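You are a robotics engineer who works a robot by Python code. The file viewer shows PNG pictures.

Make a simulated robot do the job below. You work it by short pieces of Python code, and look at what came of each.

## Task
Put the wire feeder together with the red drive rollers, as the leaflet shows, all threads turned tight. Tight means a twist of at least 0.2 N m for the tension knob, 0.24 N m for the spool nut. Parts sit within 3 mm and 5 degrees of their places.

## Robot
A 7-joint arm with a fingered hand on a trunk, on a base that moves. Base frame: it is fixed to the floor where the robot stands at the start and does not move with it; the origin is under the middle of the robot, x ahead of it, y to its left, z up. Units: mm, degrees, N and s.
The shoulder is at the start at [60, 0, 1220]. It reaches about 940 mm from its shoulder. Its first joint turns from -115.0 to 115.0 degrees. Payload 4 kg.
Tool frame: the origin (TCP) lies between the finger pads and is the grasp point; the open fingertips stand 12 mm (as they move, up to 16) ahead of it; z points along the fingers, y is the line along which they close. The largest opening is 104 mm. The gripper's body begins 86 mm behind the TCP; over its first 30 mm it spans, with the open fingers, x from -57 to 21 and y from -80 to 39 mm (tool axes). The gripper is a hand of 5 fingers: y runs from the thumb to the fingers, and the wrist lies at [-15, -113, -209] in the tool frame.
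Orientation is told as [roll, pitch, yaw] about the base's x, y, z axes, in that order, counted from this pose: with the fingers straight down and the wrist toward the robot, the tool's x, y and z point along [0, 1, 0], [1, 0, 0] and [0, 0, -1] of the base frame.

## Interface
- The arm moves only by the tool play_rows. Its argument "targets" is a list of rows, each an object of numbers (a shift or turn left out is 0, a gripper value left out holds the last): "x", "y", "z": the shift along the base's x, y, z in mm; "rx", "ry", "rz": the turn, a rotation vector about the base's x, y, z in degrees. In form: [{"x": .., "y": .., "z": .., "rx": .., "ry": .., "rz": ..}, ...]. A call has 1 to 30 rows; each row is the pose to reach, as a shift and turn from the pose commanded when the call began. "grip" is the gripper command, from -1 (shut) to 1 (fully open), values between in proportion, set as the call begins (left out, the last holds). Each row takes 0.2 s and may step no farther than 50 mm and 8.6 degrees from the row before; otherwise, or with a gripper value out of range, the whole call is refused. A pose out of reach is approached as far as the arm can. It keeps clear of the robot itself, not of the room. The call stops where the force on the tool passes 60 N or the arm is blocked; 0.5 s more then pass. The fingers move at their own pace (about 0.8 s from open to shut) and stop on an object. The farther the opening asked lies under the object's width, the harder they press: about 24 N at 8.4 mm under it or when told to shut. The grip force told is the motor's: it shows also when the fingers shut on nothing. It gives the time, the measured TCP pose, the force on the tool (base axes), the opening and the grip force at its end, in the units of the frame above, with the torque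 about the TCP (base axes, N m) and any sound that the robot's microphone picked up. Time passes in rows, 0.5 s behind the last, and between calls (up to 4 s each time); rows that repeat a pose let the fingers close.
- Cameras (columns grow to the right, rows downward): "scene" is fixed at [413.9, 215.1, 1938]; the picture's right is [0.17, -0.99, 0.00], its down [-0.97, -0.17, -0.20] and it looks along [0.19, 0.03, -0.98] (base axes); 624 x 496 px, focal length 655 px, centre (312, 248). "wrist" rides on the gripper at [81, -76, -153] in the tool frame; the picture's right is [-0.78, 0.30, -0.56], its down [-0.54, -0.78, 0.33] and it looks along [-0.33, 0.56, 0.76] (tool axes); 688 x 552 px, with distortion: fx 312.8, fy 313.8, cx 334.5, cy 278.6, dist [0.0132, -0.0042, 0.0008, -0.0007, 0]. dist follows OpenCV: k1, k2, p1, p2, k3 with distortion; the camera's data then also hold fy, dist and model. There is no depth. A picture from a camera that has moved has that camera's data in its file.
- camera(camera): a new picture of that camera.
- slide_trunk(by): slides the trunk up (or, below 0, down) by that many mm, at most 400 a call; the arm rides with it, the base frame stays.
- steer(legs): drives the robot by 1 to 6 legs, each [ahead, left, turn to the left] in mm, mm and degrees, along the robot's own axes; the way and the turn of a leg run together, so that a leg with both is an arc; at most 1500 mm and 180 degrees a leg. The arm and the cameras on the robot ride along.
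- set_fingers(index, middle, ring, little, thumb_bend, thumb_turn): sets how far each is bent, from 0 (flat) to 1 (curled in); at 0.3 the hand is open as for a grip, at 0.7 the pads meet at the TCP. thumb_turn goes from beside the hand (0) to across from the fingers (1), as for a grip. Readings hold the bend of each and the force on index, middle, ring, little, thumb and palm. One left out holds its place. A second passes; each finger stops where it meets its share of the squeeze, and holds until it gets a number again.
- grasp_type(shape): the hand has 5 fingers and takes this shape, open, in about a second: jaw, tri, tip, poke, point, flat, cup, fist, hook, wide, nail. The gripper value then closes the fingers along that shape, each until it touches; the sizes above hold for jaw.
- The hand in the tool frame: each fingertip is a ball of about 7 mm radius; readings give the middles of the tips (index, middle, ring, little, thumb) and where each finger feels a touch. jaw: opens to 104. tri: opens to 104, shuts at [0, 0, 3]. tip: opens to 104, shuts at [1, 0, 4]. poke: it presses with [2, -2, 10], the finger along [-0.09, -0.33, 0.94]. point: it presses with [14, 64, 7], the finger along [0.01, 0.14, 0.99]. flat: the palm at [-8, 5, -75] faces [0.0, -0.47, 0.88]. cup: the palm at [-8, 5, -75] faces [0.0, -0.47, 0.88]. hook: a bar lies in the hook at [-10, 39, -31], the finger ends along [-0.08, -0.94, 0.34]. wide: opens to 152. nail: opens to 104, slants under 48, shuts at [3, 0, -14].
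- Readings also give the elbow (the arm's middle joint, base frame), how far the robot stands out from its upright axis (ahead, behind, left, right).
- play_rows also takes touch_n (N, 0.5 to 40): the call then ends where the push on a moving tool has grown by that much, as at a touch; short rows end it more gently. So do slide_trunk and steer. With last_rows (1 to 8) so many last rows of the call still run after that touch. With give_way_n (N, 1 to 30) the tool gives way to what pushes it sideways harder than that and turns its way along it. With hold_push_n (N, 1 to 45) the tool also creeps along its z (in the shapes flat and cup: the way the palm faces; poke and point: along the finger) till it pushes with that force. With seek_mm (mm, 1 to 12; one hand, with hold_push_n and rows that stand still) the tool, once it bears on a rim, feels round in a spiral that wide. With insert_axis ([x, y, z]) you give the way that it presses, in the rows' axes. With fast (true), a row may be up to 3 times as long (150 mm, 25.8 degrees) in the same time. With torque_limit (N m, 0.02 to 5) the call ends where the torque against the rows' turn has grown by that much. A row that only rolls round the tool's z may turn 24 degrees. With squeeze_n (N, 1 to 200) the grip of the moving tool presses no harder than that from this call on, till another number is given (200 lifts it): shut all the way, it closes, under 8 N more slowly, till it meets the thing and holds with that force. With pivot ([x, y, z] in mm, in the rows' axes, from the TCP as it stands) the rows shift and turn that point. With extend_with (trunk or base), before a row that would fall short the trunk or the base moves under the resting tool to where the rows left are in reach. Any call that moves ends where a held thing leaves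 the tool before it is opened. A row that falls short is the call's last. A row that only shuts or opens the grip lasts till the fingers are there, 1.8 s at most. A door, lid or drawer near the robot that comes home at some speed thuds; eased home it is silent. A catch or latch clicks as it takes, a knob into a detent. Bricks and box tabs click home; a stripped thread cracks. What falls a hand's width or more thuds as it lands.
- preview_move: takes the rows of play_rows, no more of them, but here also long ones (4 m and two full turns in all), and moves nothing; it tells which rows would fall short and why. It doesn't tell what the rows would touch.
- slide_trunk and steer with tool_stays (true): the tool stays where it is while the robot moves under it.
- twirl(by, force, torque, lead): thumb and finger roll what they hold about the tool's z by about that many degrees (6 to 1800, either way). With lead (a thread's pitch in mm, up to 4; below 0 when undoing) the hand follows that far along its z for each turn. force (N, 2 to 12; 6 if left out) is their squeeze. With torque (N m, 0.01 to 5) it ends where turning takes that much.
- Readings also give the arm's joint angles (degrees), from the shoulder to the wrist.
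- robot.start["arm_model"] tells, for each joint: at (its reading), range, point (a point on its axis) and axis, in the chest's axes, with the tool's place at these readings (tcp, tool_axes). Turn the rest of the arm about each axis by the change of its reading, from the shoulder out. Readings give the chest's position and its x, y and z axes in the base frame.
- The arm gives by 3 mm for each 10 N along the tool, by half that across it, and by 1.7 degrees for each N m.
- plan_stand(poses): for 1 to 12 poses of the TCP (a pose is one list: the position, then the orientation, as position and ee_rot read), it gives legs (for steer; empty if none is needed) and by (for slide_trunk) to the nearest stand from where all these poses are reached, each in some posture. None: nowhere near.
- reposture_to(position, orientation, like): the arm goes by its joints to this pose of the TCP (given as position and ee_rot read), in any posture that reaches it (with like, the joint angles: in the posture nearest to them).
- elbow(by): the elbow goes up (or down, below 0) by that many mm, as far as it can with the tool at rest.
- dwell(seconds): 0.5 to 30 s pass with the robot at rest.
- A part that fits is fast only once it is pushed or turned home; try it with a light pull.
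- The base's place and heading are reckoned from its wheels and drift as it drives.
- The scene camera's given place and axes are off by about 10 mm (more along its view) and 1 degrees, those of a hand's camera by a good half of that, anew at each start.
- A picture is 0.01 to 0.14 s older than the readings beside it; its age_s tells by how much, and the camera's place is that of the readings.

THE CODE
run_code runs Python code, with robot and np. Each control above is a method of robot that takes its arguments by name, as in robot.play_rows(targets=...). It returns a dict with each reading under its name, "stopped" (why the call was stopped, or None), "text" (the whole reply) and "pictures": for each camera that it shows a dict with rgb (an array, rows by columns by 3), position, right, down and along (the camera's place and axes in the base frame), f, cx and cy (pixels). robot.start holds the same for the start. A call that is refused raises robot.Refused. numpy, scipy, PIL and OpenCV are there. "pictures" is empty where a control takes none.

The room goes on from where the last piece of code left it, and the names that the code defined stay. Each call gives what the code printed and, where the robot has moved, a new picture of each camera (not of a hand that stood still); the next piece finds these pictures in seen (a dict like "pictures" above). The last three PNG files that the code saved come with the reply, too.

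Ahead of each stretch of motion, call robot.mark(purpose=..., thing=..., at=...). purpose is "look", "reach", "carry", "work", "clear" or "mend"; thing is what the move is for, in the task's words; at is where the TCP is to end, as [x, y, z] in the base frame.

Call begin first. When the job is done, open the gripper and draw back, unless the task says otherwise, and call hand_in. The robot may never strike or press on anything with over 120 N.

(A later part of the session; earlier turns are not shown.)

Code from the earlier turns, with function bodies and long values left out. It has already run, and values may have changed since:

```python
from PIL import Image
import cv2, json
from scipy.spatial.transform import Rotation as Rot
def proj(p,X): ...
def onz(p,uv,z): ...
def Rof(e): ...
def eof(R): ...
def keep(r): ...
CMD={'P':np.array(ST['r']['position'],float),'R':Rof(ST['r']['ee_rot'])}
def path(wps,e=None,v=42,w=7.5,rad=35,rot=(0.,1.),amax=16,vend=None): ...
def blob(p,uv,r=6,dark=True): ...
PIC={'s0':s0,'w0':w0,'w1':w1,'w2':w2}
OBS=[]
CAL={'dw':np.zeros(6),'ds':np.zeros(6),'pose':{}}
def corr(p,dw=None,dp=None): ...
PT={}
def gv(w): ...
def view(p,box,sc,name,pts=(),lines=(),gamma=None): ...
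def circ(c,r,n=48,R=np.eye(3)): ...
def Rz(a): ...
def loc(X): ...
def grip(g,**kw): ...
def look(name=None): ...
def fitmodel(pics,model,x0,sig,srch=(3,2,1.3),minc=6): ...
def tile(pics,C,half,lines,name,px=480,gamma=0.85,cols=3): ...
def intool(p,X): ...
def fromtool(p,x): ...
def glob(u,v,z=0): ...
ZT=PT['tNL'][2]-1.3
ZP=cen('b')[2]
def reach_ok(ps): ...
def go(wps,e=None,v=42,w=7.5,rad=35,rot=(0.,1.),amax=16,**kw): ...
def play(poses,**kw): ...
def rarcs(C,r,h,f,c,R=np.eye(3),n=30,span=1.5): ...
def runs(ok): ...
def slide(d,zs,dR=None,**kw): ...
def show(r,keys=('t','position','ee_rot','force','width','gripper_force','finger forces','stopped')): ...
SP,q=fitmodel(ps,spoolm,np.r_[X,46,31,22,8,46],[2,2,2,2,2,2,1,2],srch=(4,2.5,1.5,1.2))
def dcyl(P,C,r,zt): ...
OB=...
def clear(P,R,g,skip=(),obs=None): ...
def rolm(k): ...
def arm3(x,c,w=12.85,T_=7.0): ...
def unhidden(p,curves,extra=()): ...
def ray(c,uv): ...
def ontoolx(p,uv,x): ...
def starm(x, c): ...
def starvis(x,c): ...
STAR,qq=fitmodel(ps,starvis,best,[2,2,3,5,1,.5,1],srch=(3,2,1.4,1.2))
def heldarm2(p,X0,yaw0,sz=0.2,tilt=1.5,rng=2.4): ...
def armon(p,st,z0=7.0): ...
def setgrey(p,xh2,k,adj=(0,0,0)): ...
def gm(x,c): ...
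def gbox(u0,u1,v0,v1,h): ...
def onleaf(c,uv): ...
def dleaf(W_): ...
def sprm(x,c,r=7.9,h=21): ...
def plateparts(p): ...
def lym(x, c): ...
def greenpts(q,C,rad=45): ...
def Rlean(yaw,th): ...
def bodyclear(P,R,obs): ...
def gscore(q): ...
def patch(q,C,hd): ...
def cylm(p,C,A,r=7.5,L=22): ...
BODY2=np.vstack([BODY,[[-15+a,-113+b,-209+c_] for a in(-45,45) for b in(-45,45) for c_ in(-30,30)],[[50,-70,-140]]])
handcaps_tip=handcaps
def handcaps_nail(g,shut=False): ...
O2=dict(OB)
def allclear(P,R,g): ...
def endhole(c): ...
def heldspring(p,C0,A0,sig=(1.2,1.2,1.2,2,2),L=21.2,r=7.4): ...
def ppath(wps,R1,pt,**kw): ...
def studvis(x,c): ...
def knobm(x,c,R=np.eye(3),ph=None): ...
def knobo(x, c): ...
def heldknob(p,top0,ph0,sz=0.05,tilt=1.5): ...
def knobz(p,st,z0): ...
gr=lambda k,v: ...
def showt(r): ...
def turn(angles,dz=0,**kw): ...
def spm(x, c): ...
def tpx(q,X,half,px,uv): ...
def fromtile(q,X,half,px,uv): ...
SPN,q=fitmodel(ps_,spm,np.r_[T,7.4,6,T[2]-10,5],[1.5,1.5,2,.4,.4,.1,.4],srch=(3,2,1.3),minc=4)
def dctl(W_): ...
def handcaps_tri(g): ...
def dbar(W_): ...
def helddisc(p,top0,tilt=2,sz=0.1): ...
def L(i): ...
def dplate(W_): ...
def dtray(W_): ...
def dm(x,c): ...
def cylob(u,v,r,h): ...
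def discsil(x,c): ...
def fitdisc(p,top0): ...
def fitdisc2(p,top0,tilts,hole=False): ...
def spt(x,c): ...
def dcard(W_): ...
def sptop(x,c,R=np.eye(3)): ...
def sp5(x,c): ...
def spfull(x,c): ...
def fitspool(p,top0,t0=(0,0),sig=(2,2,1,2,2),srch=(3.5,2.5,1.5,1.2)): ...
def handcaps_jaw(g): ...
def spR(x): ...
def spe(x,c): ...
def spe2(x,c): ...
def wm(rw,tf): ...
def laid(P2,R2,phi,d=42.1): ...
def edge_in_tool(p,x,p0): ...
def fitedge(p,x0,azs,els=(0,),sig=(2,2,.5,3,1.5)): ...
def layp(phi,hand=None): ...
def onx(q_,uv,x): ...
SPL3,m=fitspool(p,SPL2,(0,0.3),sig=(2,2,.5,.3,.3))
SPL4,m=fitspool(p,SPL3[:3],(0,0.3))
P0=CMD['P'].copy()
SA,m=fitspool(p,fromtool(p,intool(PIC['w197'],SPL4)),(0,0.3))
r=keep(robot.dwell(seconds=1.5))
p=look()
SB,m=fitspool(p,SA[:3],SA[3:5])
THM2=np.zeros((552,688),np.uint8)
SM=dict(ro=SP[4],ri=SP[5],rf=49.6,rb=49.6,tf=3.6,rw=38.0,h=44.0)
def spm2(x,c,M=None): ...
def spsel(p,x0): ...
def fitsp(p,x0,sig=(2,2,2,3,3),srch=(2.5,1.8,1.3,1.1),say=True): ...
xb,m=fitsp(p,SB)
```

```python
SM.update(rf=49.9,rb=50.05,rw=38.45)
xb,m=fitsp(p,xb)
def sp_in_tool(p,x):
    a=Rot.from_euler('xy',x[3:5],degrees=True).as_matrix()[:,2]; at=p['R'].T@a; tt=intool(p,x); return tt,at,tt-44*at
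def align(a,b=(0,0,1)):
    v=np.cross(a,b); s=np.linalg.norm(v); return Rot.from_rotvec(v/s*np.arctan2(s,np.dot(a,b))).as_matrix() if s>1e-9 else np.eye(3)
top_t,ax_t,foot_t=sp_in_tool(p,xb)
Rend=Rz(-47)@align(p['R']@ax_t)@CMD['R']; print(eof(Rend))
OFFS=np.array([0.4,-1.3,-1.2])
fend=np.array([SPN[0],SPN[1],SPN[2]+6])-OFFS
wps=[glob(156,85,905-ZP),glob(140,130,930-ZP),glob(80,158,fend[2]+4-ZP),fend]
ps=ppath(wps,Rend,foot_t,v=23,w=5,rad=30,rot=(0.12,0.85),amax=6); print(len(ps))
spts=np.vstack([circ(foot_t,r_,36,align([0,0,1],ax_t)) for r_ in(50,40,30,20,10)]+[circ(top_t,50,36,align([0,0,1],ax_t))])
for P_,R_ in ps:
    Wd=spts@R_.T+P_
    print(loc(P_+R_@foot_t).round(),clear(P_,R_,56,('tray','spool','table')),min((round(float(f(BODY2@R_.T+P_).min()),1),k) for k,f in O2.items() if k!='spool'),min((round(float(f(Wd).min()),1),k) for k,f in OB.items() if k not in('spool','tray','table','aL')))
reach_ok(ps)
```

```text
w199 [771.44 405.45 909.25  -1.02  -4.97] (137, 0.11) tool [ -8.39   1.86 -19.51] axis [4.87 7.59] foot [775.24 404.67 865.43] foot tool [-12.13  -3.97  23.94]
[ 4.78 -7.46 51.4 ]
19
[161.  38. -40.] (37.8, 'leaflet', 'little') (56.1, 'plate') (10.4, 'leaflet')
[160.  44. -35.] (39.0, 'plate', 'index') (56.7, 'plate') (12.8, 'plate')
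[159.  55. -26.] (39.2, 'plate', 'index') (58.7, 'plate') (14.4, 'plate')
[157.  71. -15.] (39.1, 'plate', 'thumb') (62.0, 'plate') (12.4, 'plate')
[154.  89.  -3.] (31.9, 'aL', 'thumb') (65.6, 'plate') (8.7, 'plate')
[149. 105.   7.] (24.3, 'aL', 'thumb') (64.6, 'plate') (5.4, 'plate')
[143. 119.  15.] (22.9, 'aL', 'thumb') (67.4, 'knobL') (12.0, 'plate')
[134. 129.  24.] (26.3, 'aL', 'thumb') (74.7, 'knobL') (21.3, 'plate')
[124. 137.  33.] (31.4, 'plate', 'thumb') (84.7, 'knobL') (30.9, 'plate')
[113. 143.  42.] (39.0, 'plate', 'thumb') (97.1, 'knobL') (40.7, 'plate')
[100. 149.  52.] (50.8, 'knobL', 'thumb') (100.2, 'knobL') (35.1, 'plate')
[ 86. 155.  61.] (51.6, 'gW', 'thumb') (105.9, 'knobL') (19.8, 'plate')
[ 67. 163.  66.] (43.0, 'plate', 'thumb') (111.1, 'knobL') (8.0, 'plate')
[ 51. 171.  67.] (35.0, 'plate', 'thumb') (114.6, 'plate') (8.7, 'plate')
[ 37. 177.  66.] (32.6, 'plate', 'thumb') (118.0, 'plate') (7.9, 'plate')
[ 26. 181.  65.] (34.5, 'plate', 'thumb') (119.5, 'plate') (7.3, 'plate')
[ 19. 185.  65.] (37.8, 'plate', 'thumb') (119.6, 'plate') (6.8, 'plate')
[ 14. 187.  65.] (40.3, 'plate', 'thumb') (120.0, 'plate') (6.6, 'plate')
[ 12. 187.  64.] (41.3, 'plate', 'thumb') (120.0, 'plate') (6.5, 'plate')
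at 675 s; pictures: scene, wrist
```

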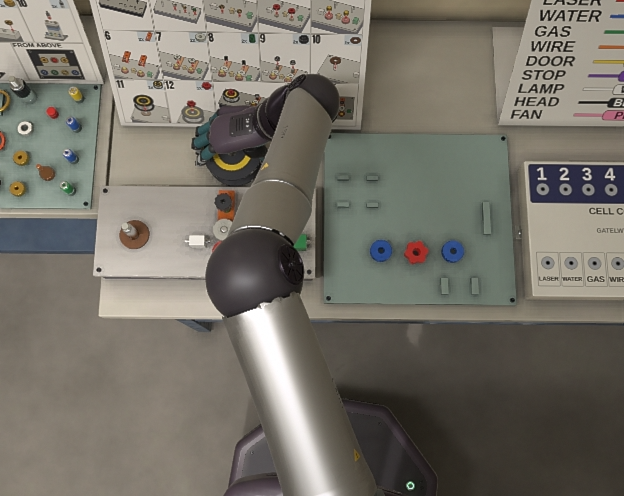

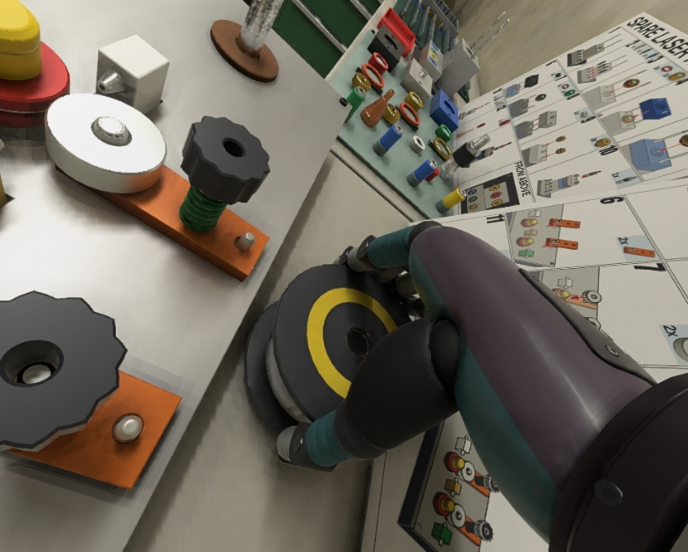

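```python
wps=[glob(161,80,912-ZP),glob(146,128,938-ZP),glob(84,156,fend[2]+6-ZP),fend]
ps=ppath(wps,Rend,foot_t,v=23,w=5,rad=30,rot=(0.12,0.85),amax=6); print(len(ps))
print([min((round(float(f(spts@R_.T+P_).min()),1)) for k,f in OB.items() if k not in('spool','tray','table','aL')) for P_,R_ in ps])
reach_ok(ps)
r=play(ps); showt(r); print(r['fingertips'],r.get('touch'),r['joint angles'])
p=look()
def sp_guess(p,tt,at):
    a=p['R']@at; return np.r_[fromtool(p,tt),np.degrees(-a[1]),np.degrees(a[0])]
xc,m=fitsp(p,sp_guess(p,top_t,ax_t),srch=(3.5,2.5,1.8,1.3,1.1))
view(p,(200,200,460,520),3.5,'a.png',gamma=0.7,lines=m(xc,corr(p))+spm(SPN,corr(p))+[circ([SPN[0],SPN[1],ZP+3.4],24,48)]);
```

```text
19
[10.3, 13.4, 16.4, 15.9, 13.5, 14.5, 20.2, 28.6, 37.7, 46.8, 38.0, 22.0, 10.0, 9.7, 8.5, 7.6, 7.0, 6.6, 6.5]
{'t': 679.3, 'position': [597.2, 538.8, 998.5], 'ee_rot': [4.7, -7.5, 51.3], 'force': [0.0, -0.3, -6.5], 'ft_torque': [0.06, 0.04, 0.05], 'width': 84.0, 'gripper_force': 20.0, 'finger forces': [10.0, 11.0, 3.8, 0.1, 23.7, 0.0], 'stopped': None}
[[6.4, 55.7, 3.9], [-10.5, 43.2, 3.3], [-27.0, 44.3, 0.1], [-43.0, 48.3, -14.4], [0.0, -55.1, 1.9]] [[5.1, 47.9, -10.5], [-10.2, 49.0, -10.3], [-27.3, 45.5, -11.2], None, [1.3, -47.3, -23.7]] [-64.9, 47.5, -30.8, 102.6, -61.0, -28.9, 71.3]
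w200 leaf 0 [] rms 0.00 TCP [597.39 538.8  998.1 ] -cmd [ 0.62 -1.78 -0.95] ee [ 4.59 -7.49 51.32]
w200 [ 604.55  532.09 1016.62   -1.21   -0.44] (144, 0.12) tool [ -8.28   1.66 -19.18] axis [5.63 8.13] foot [604.89 531.16 972.63] foot tool [-12.61  -4.58  24.16]
at 679 s; pictures: scene, wrist, a.png
```

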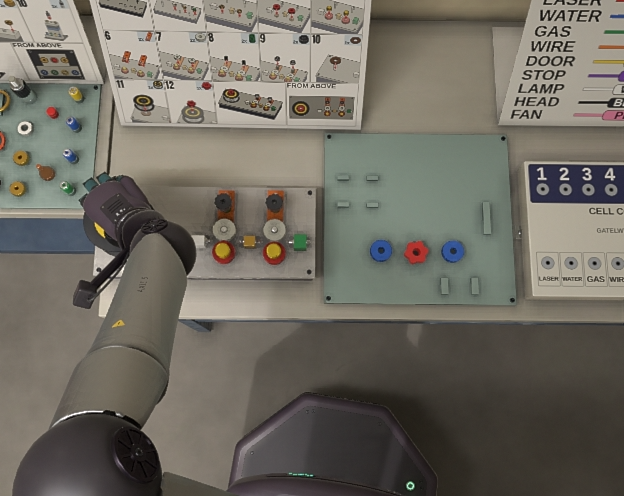

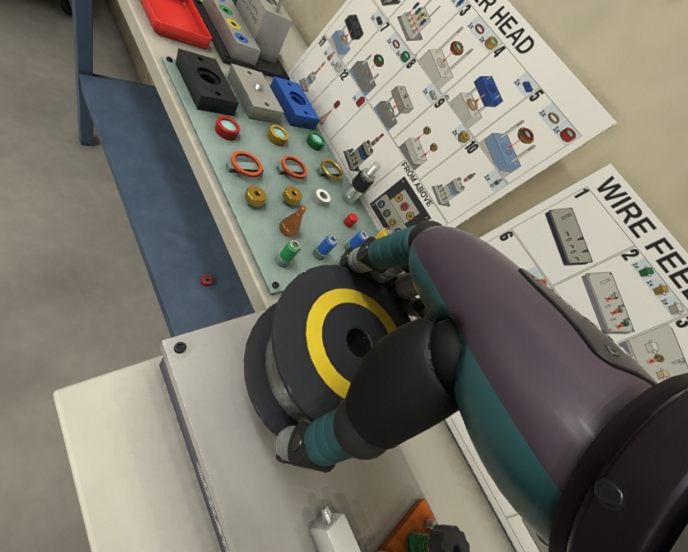

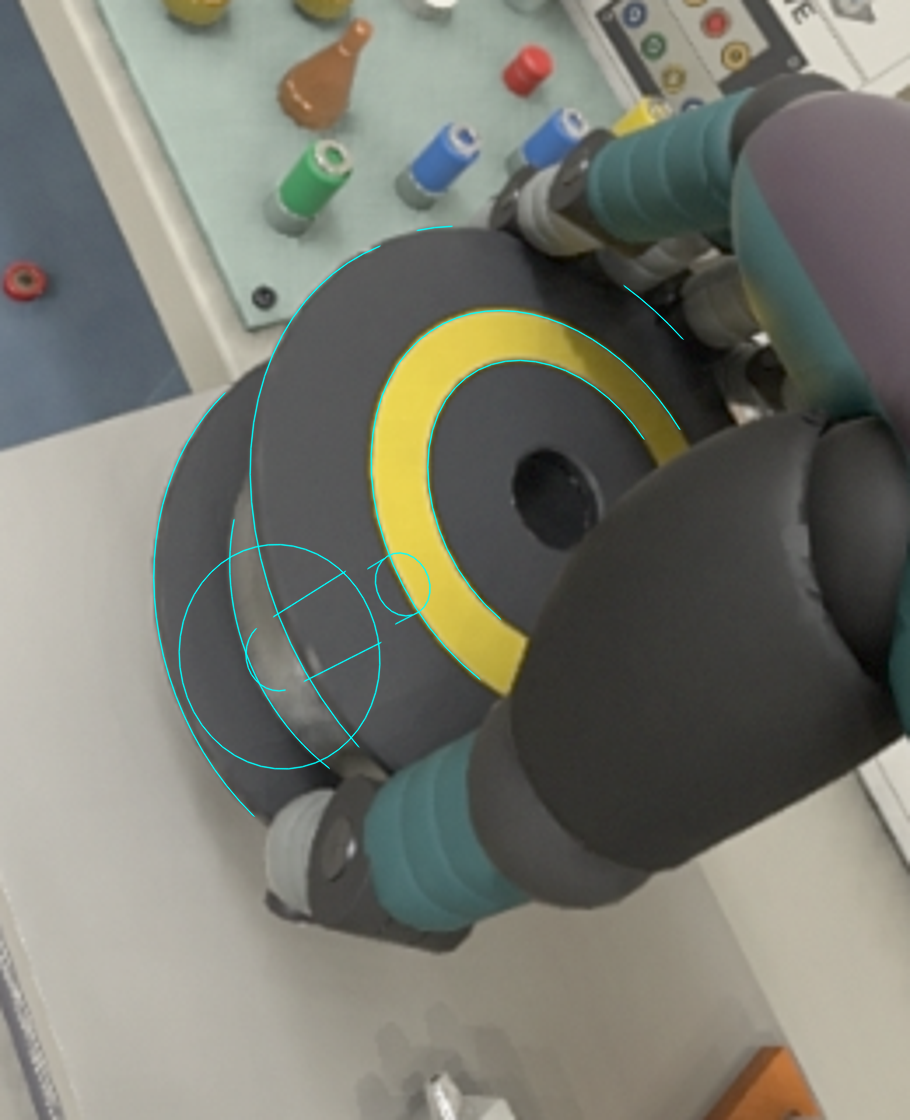

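```python
print({k:(v,loc(v[:3]).round(1)) for k,v in PT.items() if k[0] in 'pt' and len(k)==3})
c=corr(p)
ls=[circ(PT['pNL'][:3],4.3,24)]
a1=view(p,(150,320,210,380),12,None,lines=ls,gamma=0.9)
c7=corr(PIC['w177']); u=proj(c7,PT['pNL'][:3])[0]; a2=view(PIC['w177'],(int(u[0])-30,int(u[1])-30,int(u[0])+30,int(u[1])+30),12,None,lines=ls,gamma=0.9)
Image.fromarray(np.hstack([a1,a2])).save('a.png')
```

```text
{'pFL': (array([669.3 , 596.49, 910.72]), array([ 86.3, 239.3,   1.3])), 'pFR': (array([720.19, 265.74, 910.72]), array([ 85.1, -95.4,   1.3])), 'pNL': (array([539.96, 573.52, 912.66]), array([-45.1, 236.7,   3.3])), 'pNR': (array([590.14, 245.68, 910.81]), array([-46.5, -95. ,   1.4])), 'tFL': (array([839.49, 251.34, 867.78]), array([ 200.7, -128.2,  -41.6])), 'tNL': (array([559.42, 208.31, 867.66]), array([ -82.7, -127.1,  -41.7])), 'tNR': (array([605.63, -91.03, 867.71]), array([ -83.6, -430. ,  -41.7])), 'pv1': (array([691.89, 397.98, 924.43]), array([77.7, 39.7, 15. ])), 'pv2': (array([703.39, 319.78, 926.08]), array([ 76.9, -39.4,  16.7]))}
at 679 s; pictures: a.png
```

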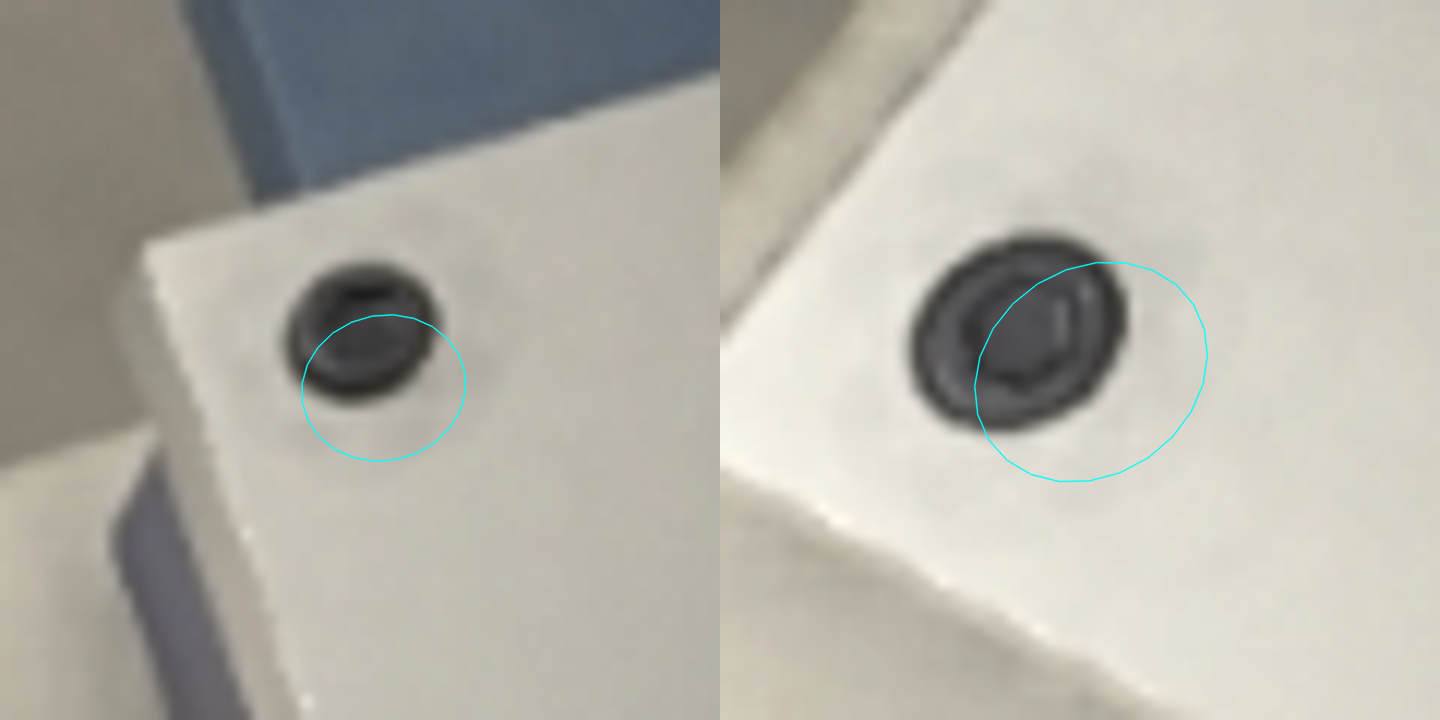

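```python
Xs=[]
for n in('w173','w174','w175','w176','w177'):
    q_=PIC[n]; c=corr(q_); uv=proj(c,PT['pNL'])[0]+[-6,-4]
    for _ in range(3): uv=np.array(blob(q_,uv,13))
    Xs.append(onz(c,uv,910.72)); print(n,uv,Xs[-1],loc(Xs[-1]))
PT['pNL']=np.mean(Xs,0)
OBS[:]=[o for o in OBS if o[1]!='pNL']
p=look(); print(CAL['pose'].get(p['name']))
xc,m=fitsp(p,sp_guess(p,*sp_in_tool(PIC['w200'],xc)[:2])); print('spindle',SPN[:3])
c=corr(p); view(p,(130,300,420,552),4,'a.png',lines=[circ(PT['pNL'],4.3,24)]+[np.array([glob(u,v,0) for u,v in zip(np.linspace(a[0],b[0],20),np.linspace(a[1],b[1],20))]) for a,b in(((-56,100),(-56,249)),((-56,249),(10,249)))]);
```

```text
w173 [158.84 393.19] [539.7  576.69 910.72] [-44.83 239.86   1.34]
w174 [163.5  389.75] [539.67 576.56 910.72] [-44.88 239.73   1.34]
w175 [161.9  388.86] [539.23 576.34 910.72] [-45.35 239.59   1.34]
w176 [160.75 389.36] [539.59 576.6  910.72] [-44.96 239.79   1.34]
w177 [160.48 389.26] [539.55 576.61 910.72] [-44.99 239.81   1.34]
w201 leaf 0 ['pNL'] rms 0.05 TCP [597.22 538.11 997.88] -cmd [ 0.46 -2.47 -1.17] ee [ 4.58 -7.49 51.32]
[-0.16 -0.69 -0.22 -0.    0.    0.  ]
w201 [ 604.38  531.39 1016.41   -1.22   -0.45] (145, 0.14) tool [ -8.28   1.65 -19.2 ] axis [5.64 8.14] foot [604.72 530.45 972.42] foot tool [-12.61  -4.6   24.14]
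spindle [604.61 532.42 966.67]
at 679 s; pictures: a.png
```

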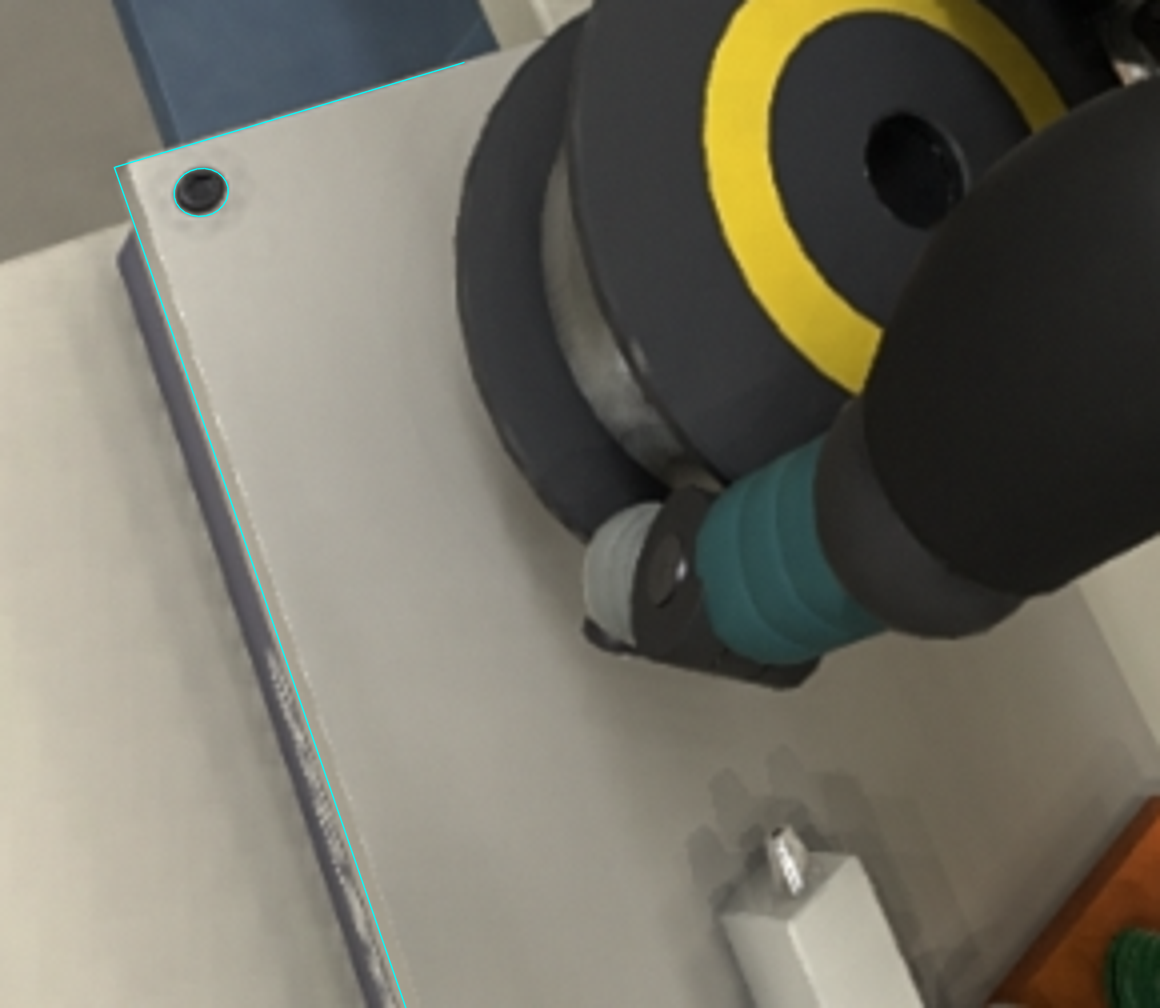

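```python
top_t,ax_t,foot_t=sp_in_tool(p,xc)
dR=Rot.from_euler('xy',[0.9,0.5],degrees=True).as_matrix(); R1=dR@CMD['R']
F0=CMD['P']+CMD['R']@foot_t; d=np.r_[SPN[:2]-fromtool(p,foot_t)[:2],0]; print(d)
zs=[0.8,3,5,7,10,13,15,16.3,17.6,19,21,24,28,33,38,43,48,52,55,57,58.5,60,61.5,63]
ps=[(F0+d*(0.85 if i==0 else 1)-[0,0,z]-R1@foot_t,R1) for i,z in enumerate(zs)]
reach_ok(ps)
r=play(ps,touch_n=3.5); showt(r); print(r['fingertips'],r.get('touch'))
p=look(); xd_,m=fitsp(p,sp_guess(p,top_t,ax_t),srch=(3.5,2.5,1.8,1.3,1.1))
view(p,(200,200,460,520),3.5,'a.png',gamma=0.7,lines=m(xd_,corr(p)));
```

```text
[-0.11  1.97  0.  ]
{'t': 684.2, 'position': [597.7, 541.8, 942.6], 'ee_rot': [5.6, -8.2, 51.2], 'force': [-0.9, 1.7, -4.0], 'ft_torque': [0.13, 0.05, -0.01], 'width': 85.6, 'gripper_force': 20.5, 'finger forces': [10.4, 13.0, 4.3, 0.1, 21.3, 0.0], 'stopped': "stopped in row 22: the force on the tool changed by as much as was asked; the commanded pose now lies on the row's line, as far along as the tool got"}
[[6.9, 55.4, 4.3], [-11.1, 43.4, 4.8], [-27.7, 44.5, 0.5], [-43.0, 48.3, -14.4], [0.0, -55.1, 1.9]] [[5.8, 47.2, -8.9], [-11.0, 48.7, -7.7], [-26.3, 45.6, -10.3], None, [1.1, -47.7, -24.3]]
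w202 leaf 2 ['pNL'] rms 0.06 TCP [597.56 540.31 942.48] -cmd [ 0.68 -1.84 -0.12] ee [ 5.69 -8.14 51.18]
w202 [604.61 533.41 959.65  -1.67  -0.73] (144, 0.11) tool [ -8.07   1.49 -18.02] axis [7.22 8.94] foot [605.17 532.13 915.67] foot tool [-13.62  -5.38  25.09]
at 684 s; pictures: scene, wrist, a.png
```

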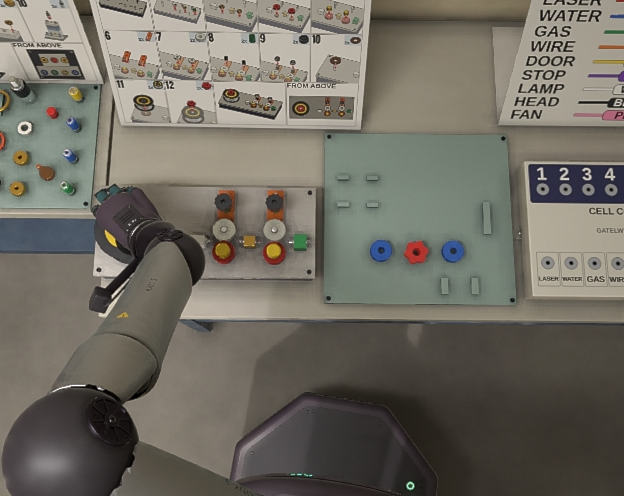

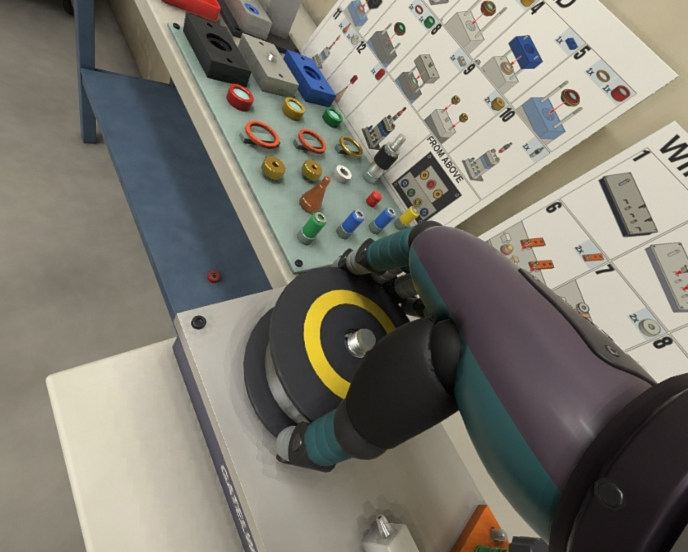

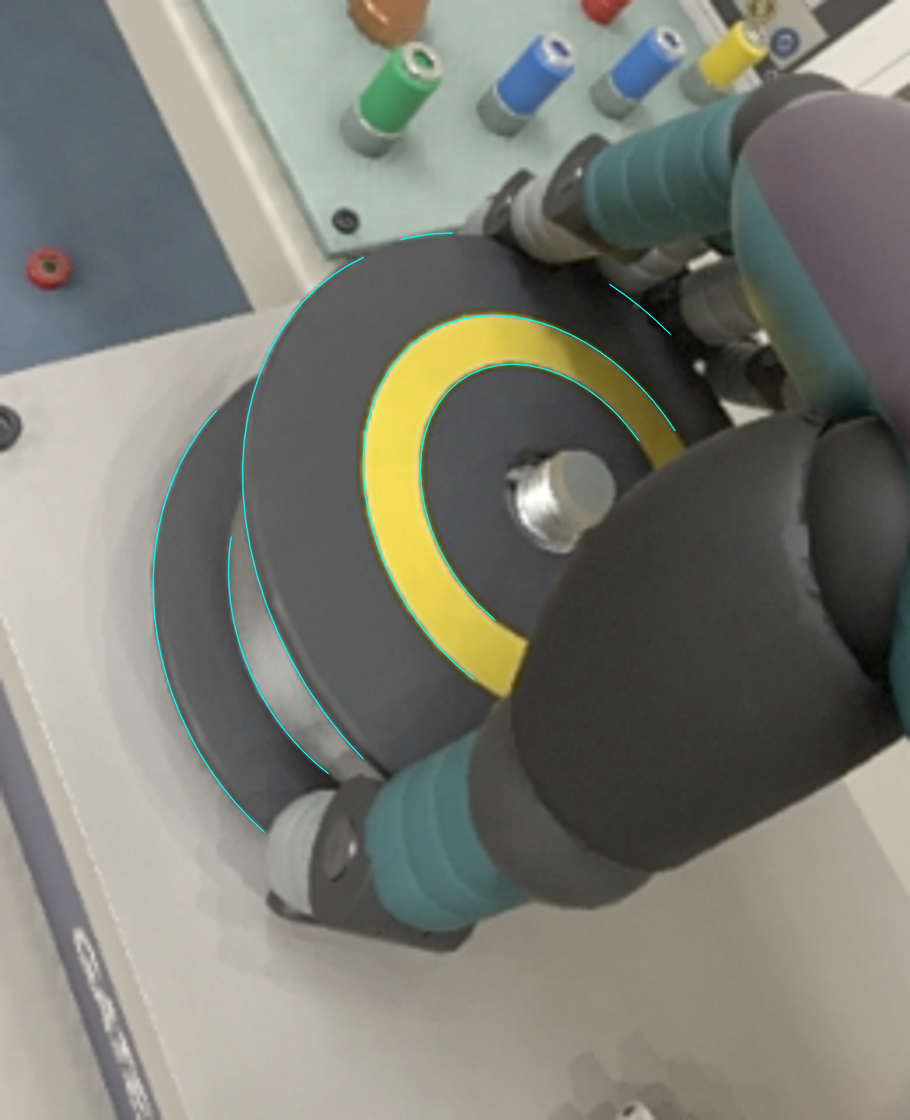

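```python
r=slide([0,-0.6],[1.2,2.4,3.6,4.8],touch_n=5); showt(r)
p=look(); xe_,m=fitsp(p,xd_-[0,0,2.5,0,0])
robot.mark(purpose='clear',thing='spool',at=[float(v) for v in CMD['P']+[0,0,45]])
r=grip(0.9); showt(r); print(r['fingertips'],r.get('touch'))
p=look(); xf_,m=fitsp(p,xe_)
view(p,(200,200,460,520),3.5,'a.png',gamma=0.7,lines=m(xf_,corr(p)));
```

```text
{'t': 685.7, 'position': [597.5, 541.7, 942.5], 'ee_rot': [5.6, -8.2, 51.2], 'force': [0.5, 1.4, -3.3], 'ft_torque': [0.18, 0.06, -0.01], 'width': 85.6, 'gripper_force': 19.9, 'finger forces': [10.8, 13.0, 4.4, 0.1, 21.2, 0.1], 'stopped': "stopped in row 4: the force on the tool changed by as much as was asked; the commanded pose now lies on the row's line, as far along as the tool got"}
w203 leaf 2 ['pNL'] rms 0.06 TCP [597.31 540.23 942.44] -cmd [ 0.43 -1.83  0.08] ee [ 5.69 -8.15 51.19]
w203 [604.45 533.28 959.59  -1.59  -0.67] (147, 0.12) tool [ -8.17   1.51 -18.01] axis [7.12 8.92] foot [604.97 532.06 915.61] foot tool [-13.64  -5.34  25.11]
{'t': 687.0, 'position': [595.9, 540.7, 942.8], 'ee_rot': [5.6, -8.1, 51.2], 'force': [-1.1, 0.1, 0.9], 'ft_torque': [0.02, -0.02, 0.01], 'width': 144.9, 'gripper_force': 0.0, 'finger forces': [0.0, 0.1, 0.1, 0.0, 0.0, 0.0], 'stopped': None} mean force: [0.11, 0.05, -1.16]
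[[6.3, 79.2, -11.1], [-11.3, 80.1, -9.3], [-26.7, 79.6, -13.2], [-44.8, 73.5, -33.9], [-0.3, -79.3, -10.7]] None
w204 leaf 2 ['pNL'] rms 0.04 TCP [596.66 539.49 942.29] -cmd [-0.21 -2.56 -0.07] ee [ 5.82 -8.04 51.22]
w204 [604.77 532.26 959.51  -0.32   0.15] (148, 0.17) tool [ -9.06   1.86 -18.15] axis [5.83 8.35] foot [604.66 532.02 915.52] foot tool [-13.54  -4.55  25.15]
at 687 s; pictures: scene, wrist, a.png
```

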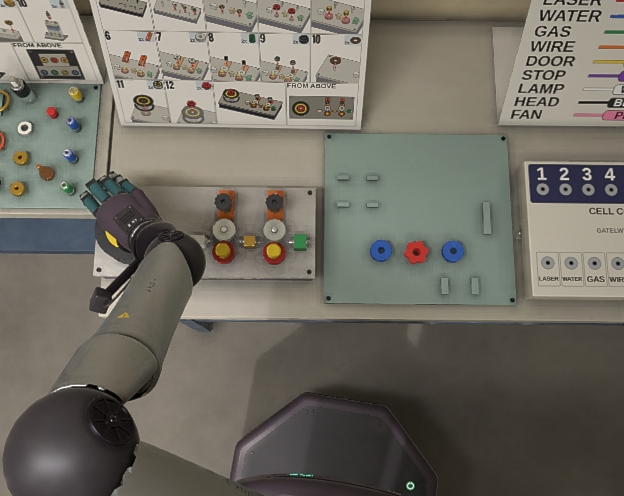

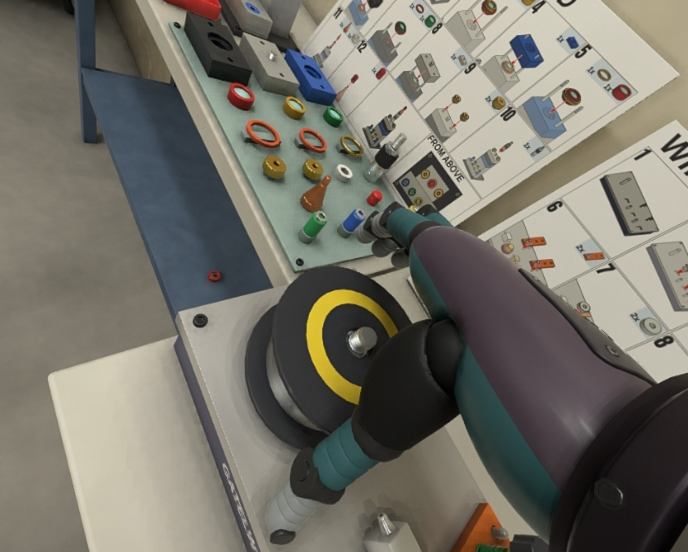

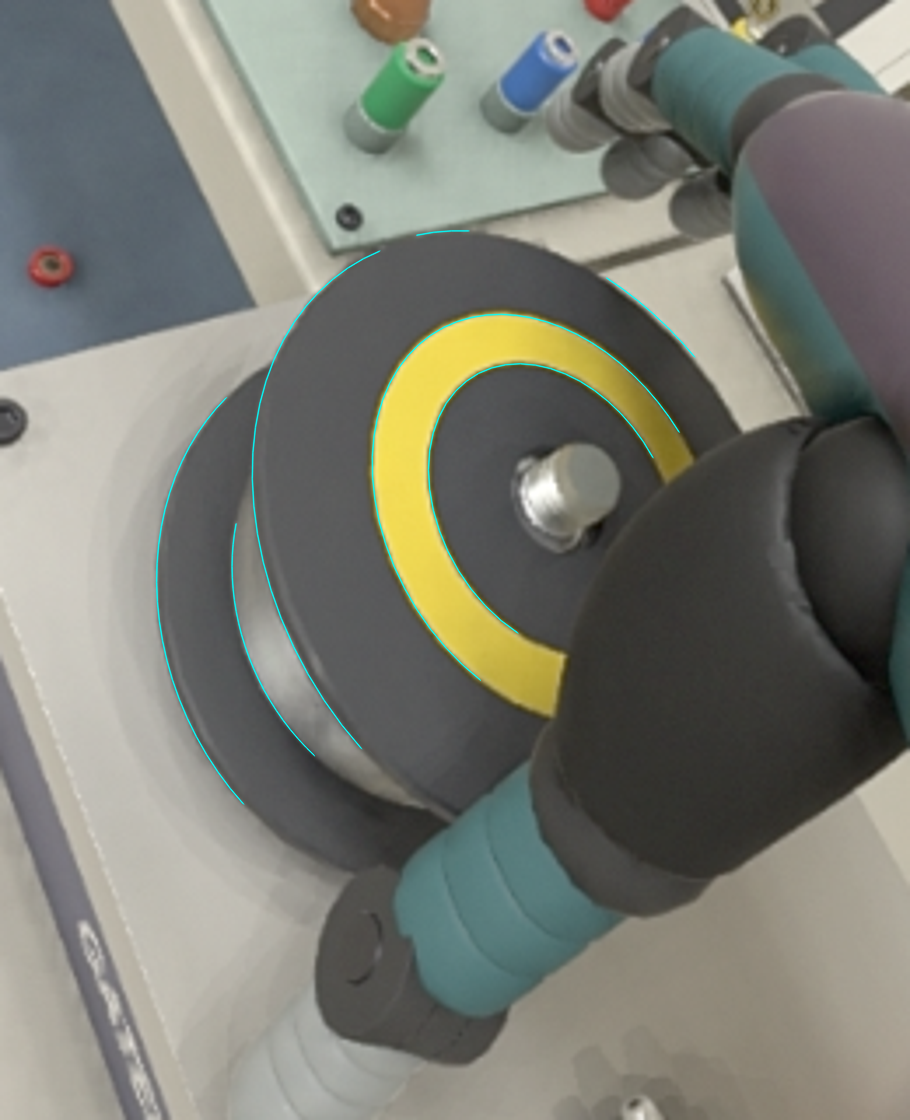

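```python
c=corr(p)
def tipm(x,c): return rarcs(x[:3],5.95,6,0.7,c,n=24,span=1.5)[:1]
# the same fit in a well-located picture, to know the tip's apparent place
for n in('w177','w176'):
    y,q=fitmodel([PIC[n]],tipm,SPN[:3],[.05,.05,2],srch=(2.5,1.5,1.2),minc=4); print(n,y,q)
y,q=fitmodel([p],tipm,[xf_[0],xf_[1],968.],[.05,.05,2],srch=(2.5,1.5,1.2),minc=4); print(y,q,'above spool',y[2]-xf_[2])
a1=view(p,(335,315,385,365),12,None,gamma=0.7,lines=tipm(y,c)+[circ(xf_[:3],8.2,32)])
Image.fromarray(a1).save('a.png')
C=np.array([STAR[0],STAR[1],ZT+9]); cands=[]
for n,q_ in PIC.items():
    if 'R' not in q_: continue
    c=corr(q_); d=C-c['position']; z=d@c['along']
    if z<50: continue
    uv=proj(c,C)[0]
    if 40<uv[0]<340 and 40<uv[1]<510 or (40<uv[0]<650 and 30<uv[1]<190): cands.append((round(float(np.linalg.norm(d))),n,round(float(np.degrees(np.arctan2(np.hypot(*d[:2]),-d[2]))))))
cands.sort(); print(cands[:30])
sel_=[c_[1] for c_ in cands[:2]]+[c_[1] for c_ in sorted([c_ for c_ in cands if c_[0]<300],key=lambda a:-a[2])[:4]]
print(sel_); tile([PIC[n] for n in sel_],C,32,lambda c:[],'b.png');
```

```text
w177 [604.62 532.44 967.32] (20, 0.32)
w176 [604.62 532.82 967.6 ] (24, 0.23)
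[604.77 532.64 968.11] (24, 0.33) above spool 8.599183856889681
[(165, 'w144', 10), (176, 'w145', 10), (186, 'w89', 33), (187, 'w88', 34), (191, 'w92', 33), (195, 'w143', 9), (196, 'w133', 30), (196, 'w90', 32), (196, 'w91', 32), (197, 'w107', 37), (201, 'w132', 29), (203, 'w93', 32), (203, 'w94', 33), (219, 'w87', 29), (222, 'w106', 33), (244, 'w99', 40), (246, 'w29', 38), (258, 'w164', 52), (263, 'w41', 46), (264, 'w165', 51), (278, 'w163', 48), (281, 'w128', 9), (287, 'w191', 35), (293, 'w166', 24), (437, 'w149', 57), (437, 'w150', 57)]
['w144', 'w145', 'w164', 'w165', 'w163', 'w41']
at 687 s; pictures: a.png, b.png
```

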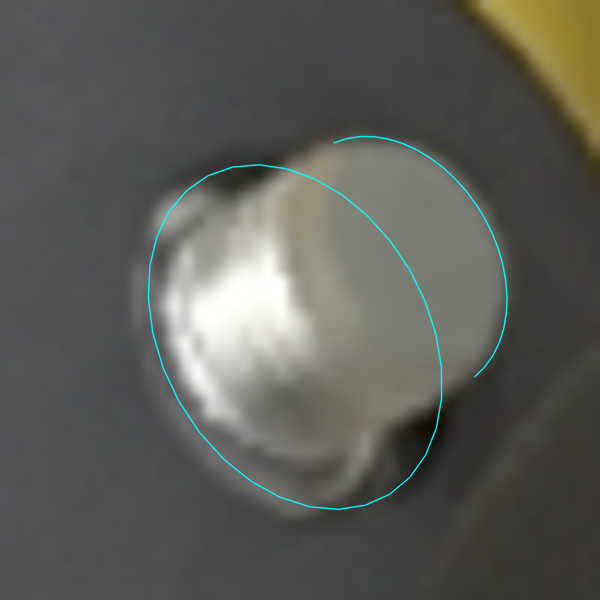

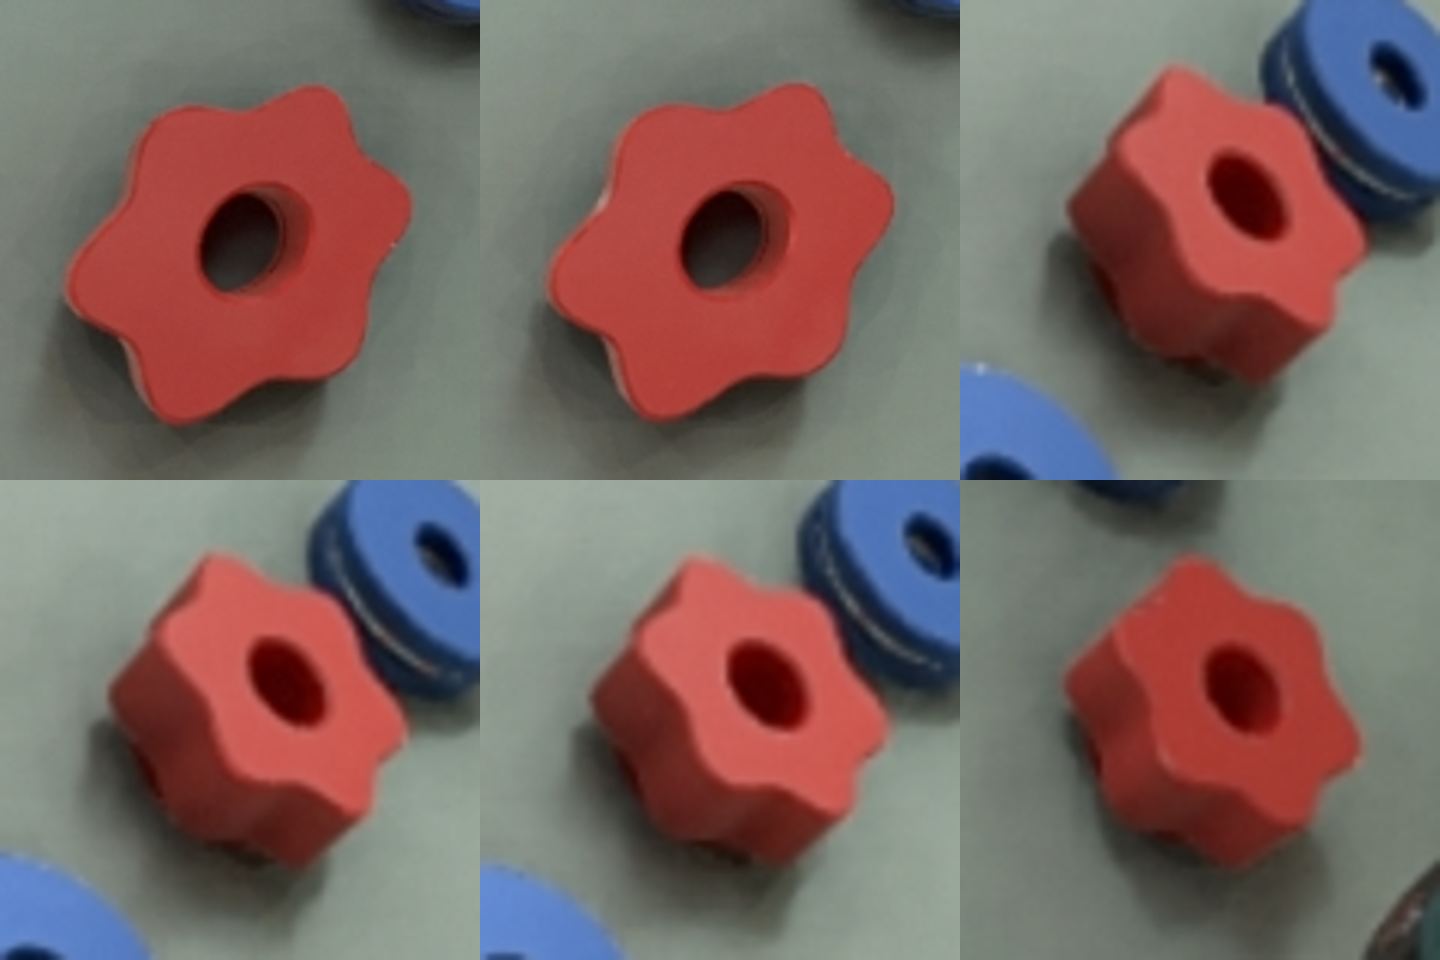

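```python
SPF=np.array([SPN[0],SPN[1],958.3])
OB['spool']=lambda W_:dcyl(W_,SPF,50,SPF[2]); O2['spool']=OB['spool']
yawN=STAR[3]-30; Rn=Rof([0,0,yawN]); print(yawN)
tg=np.array([STAR[0],STAR[1],908.])-Rn@[0.5,-0.5,0]; t=tg-np.array([0.2,-0.5,-1.0])
P0=CMD['P'].copy()
wps=[np.r_[P0[:2]+[1,-2],995.],np.r_[0.72*t[:2]+0.28*P0[:2],982.],t]
ps=path(wps,Rn,v=46,rad=26,rot=(0.08,0.8),amax=15); print(len(ps))
handcaps=handcaps_jaw
print([clear(P_,R_,76 if i<3 else 64,('tray','table'))[:2] for i,(P_,R_) in enumerate(ps)]); print(min(allclear(P_,R_,64)[1] for P_,R_ in ps))
reach_ok(ps)
robot.mark(purpose='reach',thing='spool nut',at=[float(tg[0]),float(tg[1]),882.5])
r=play(ps); show(r)
r=keep(robot.grasp_type(shape='tip')); show(r); print(r['fingertips'],r['joint angles'])
handcaps=handcaps_tip
p=look()
ST2,q=fitmodel([p],starvis,STAR,[1.5,1.5,.2,3,.1,.1,.1],srch=(3,2,1.3)); print(ST2,q,intool(p,ST2))
view(p,(260,290,380,410),7,'a.png',lines=starm(ST2,corr(p)),gamma=0.8);
```

```text
17.682292046033353
16
[(13.6, 'spool'), (15.8, 'spool'), (33.2, 'spool'), (28.8, 'spool'), (30.7, 'capsh1'), (21.5, 'knobL'), (19.8, 'knobL'), (15.8, 'knobR'), (20.8, 'knobR'), (61.1, 'gG'), (68.3, 'plate'), (58.7, 'rail2'), (46.2, 'rail2'), (40.7, 'star'), (36.1, 'star'), (35.1, 'star')]
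(70.6, 'spool')
{'t': 690.8, 'position': [655.2, 74.9, 909.4], 'ee_rot': [0.0, 0.0, 17.7], 'force': [0.2, 0.4, 0.6], 'width': 144.5, 'gripper_force': 0.0, 'finger forces': [0.1, 0.1, 0.0, 0.0, 0.1, 0.0], 'stopped': None}
{'t': 691.7, 'position': [654.9, 74.9, 909.6], 'ee_rot': [-0.1, 0.0, 17.6], 'force': [-0.5, -0.4, 0.4], 'width': 104.0, 'gripper_force': 0.1, 'finger forces': [0.0, 0.1, 0.0, 0.0, 0.0, 0.0], 'stopped': None}
[[0.5, 58.7, 2.6], [-8.7, -2.7, -45.8], [-24.7, -7.8, -51.9], [-36.7, -8.3, -55.8], [1.2, -60.6, 1.4]] [-23.7, 62.2, -45.7, 115.8, -54.8, -53.7, 53.7]
w205 leaf 1 ['pFR'] rms 0.09 TCP [655.27  75.25 910.19] -cmd [-1.56 -2.18  1.19] ee [-0.09 -0.1  17.57]
[656.63  77.39 884.04  47.96  17.83   1.8    6.5 ] (93, 0.16) [ 1.66  1.9  26.15]
at 692 s; pictures: scene, wrist, a.png
```

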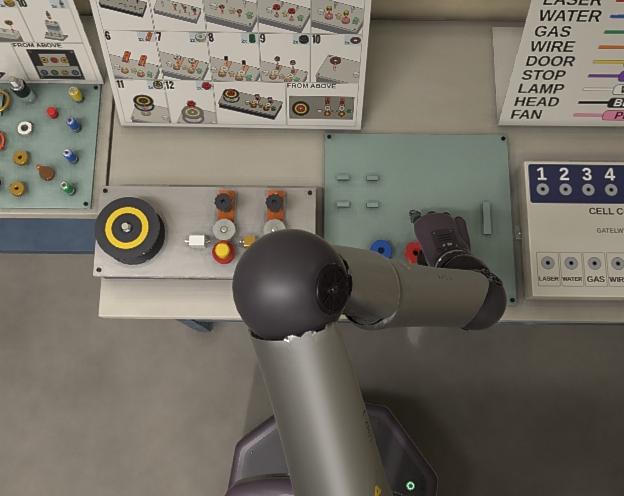

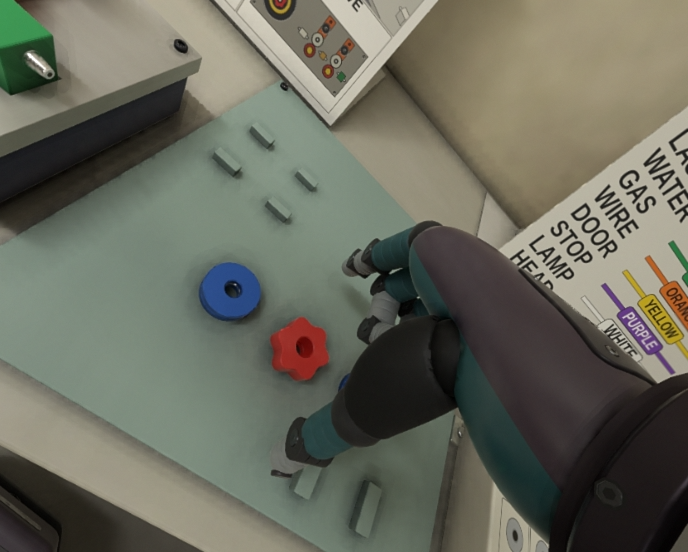

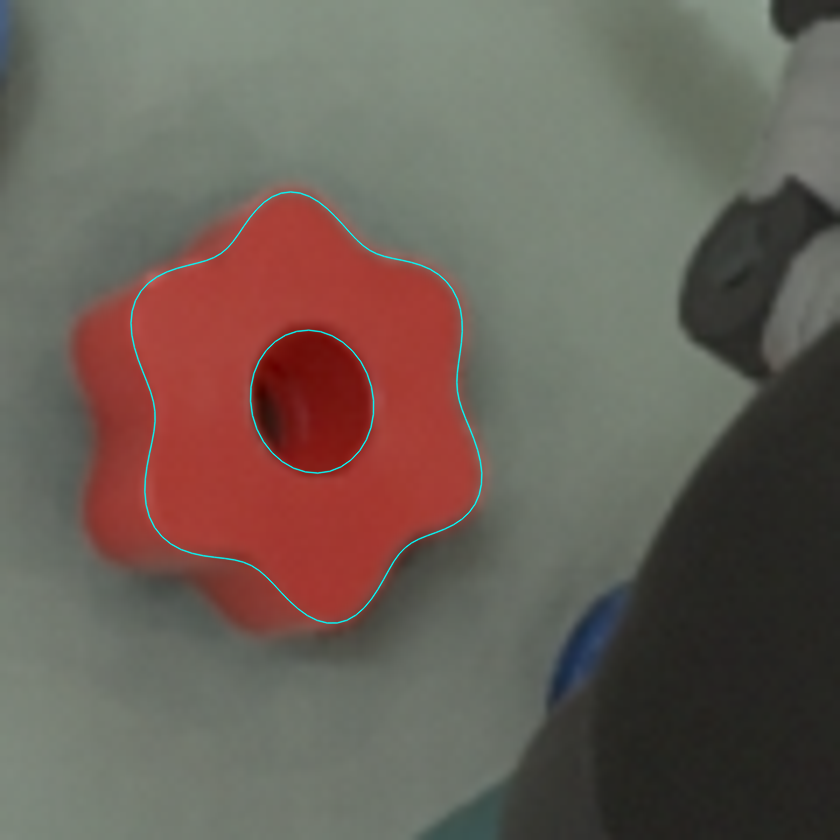

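```python
tgt=np.array([ST2[0],ST2[1],882.3])-CMD['R']@[0.5,-0.6,0]; t=CMD['P']+tgt-p['P']
r=go([np.r_[t[:2],t[2]+16],t],v=9,rad=8,amax=5,grip=gv(46)); show(r); print(r['fingertips'][0],r['fingertips'][4])
p=look(); ST3,q=fitmodel([p],starvis,ST2,[1.5,1.5,.2,3,.05,.05,.05],srch=(3,2,1.3)); it=intool(p,ST3); print(ST3,q,it)
if abs(it[0]-0.5)<1.6 and abs(it[1])<3 and -3.6<it[2]<0:
    r=grip(-1,squeeze_n=8); show(r); print(r['fingertips'][0],r['fingertips'][4],r.get('touch'))
    p=look(); ST3,q=fitmodel([p],starvis,ST3,[1.5,1.5,.2,3,.05,.05,.05],srch=(3,2,1.3)); print(ST3,q,intool(p,ST3))
view(p,(270,280,390,400),7,'a.png',lines=starm(ST3,corr(p)),gamma=0.8);
```

```text
{'t': 693.6, 'position': [658.6, 77.5, 881.3], 'ee_rot': [-0.1, 0.0, 17.6], 'force': [0.3, 0.1, -0.3], 'width': 46.3, 'gripper_force': 0.1, 'finger forces': [0.1, 0.0, 0.1, 0.0, 0.0, 0.0], 'stopped': None}
[-0.4, 29.5, 4.1] [-0.2, -31.3, 3.1]
w206 leaf 1 ['tFL'] rms 0.43 TCP [657.77  77.16 881.8 ] -cmd [-1.14 -2.11  0.69] ee [-0.09 -0.1  17.67]
[655.84  76.95 884.05  47.57  18.01   1.77   6.49] (93, 0.13) [ 0.38 -1.9  -2.26]
{'t': 694.8, 'position': [658.6, 78.0, 881.0], 'ee_rot': [-0.1, 0.0, 17.6], 'force': [0.4, 0.5, 0.3], 'width': 31.2, 'gripper_force': 7.9, 'finger forces': [6.8, 0.0, 0.1, 0.0, 6.8, 0.1], 'stopped': None} mean force: [-0.04, 0.09, 0.06]
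[-0.5, 23.5, 3.8] [0.6, -23.2, 2.7] [[-0.1, 18.7, 3.8], None, None, None, [-0.2, -16.8, 3.1]]
w207 leaf 1 [] rms 0.06 TCP [658.41  77.75 881.56] -cmd [-0.5  -1.52  0.45] ee [-0.09 -0.08 17.66]
[659.67  77.87 884.05  47.76  18.02   1.79   6.48] (91, 0.14) [-0.27  1.24 -2.49]
at 695 s; pictures: scene, wrist, a.png
```

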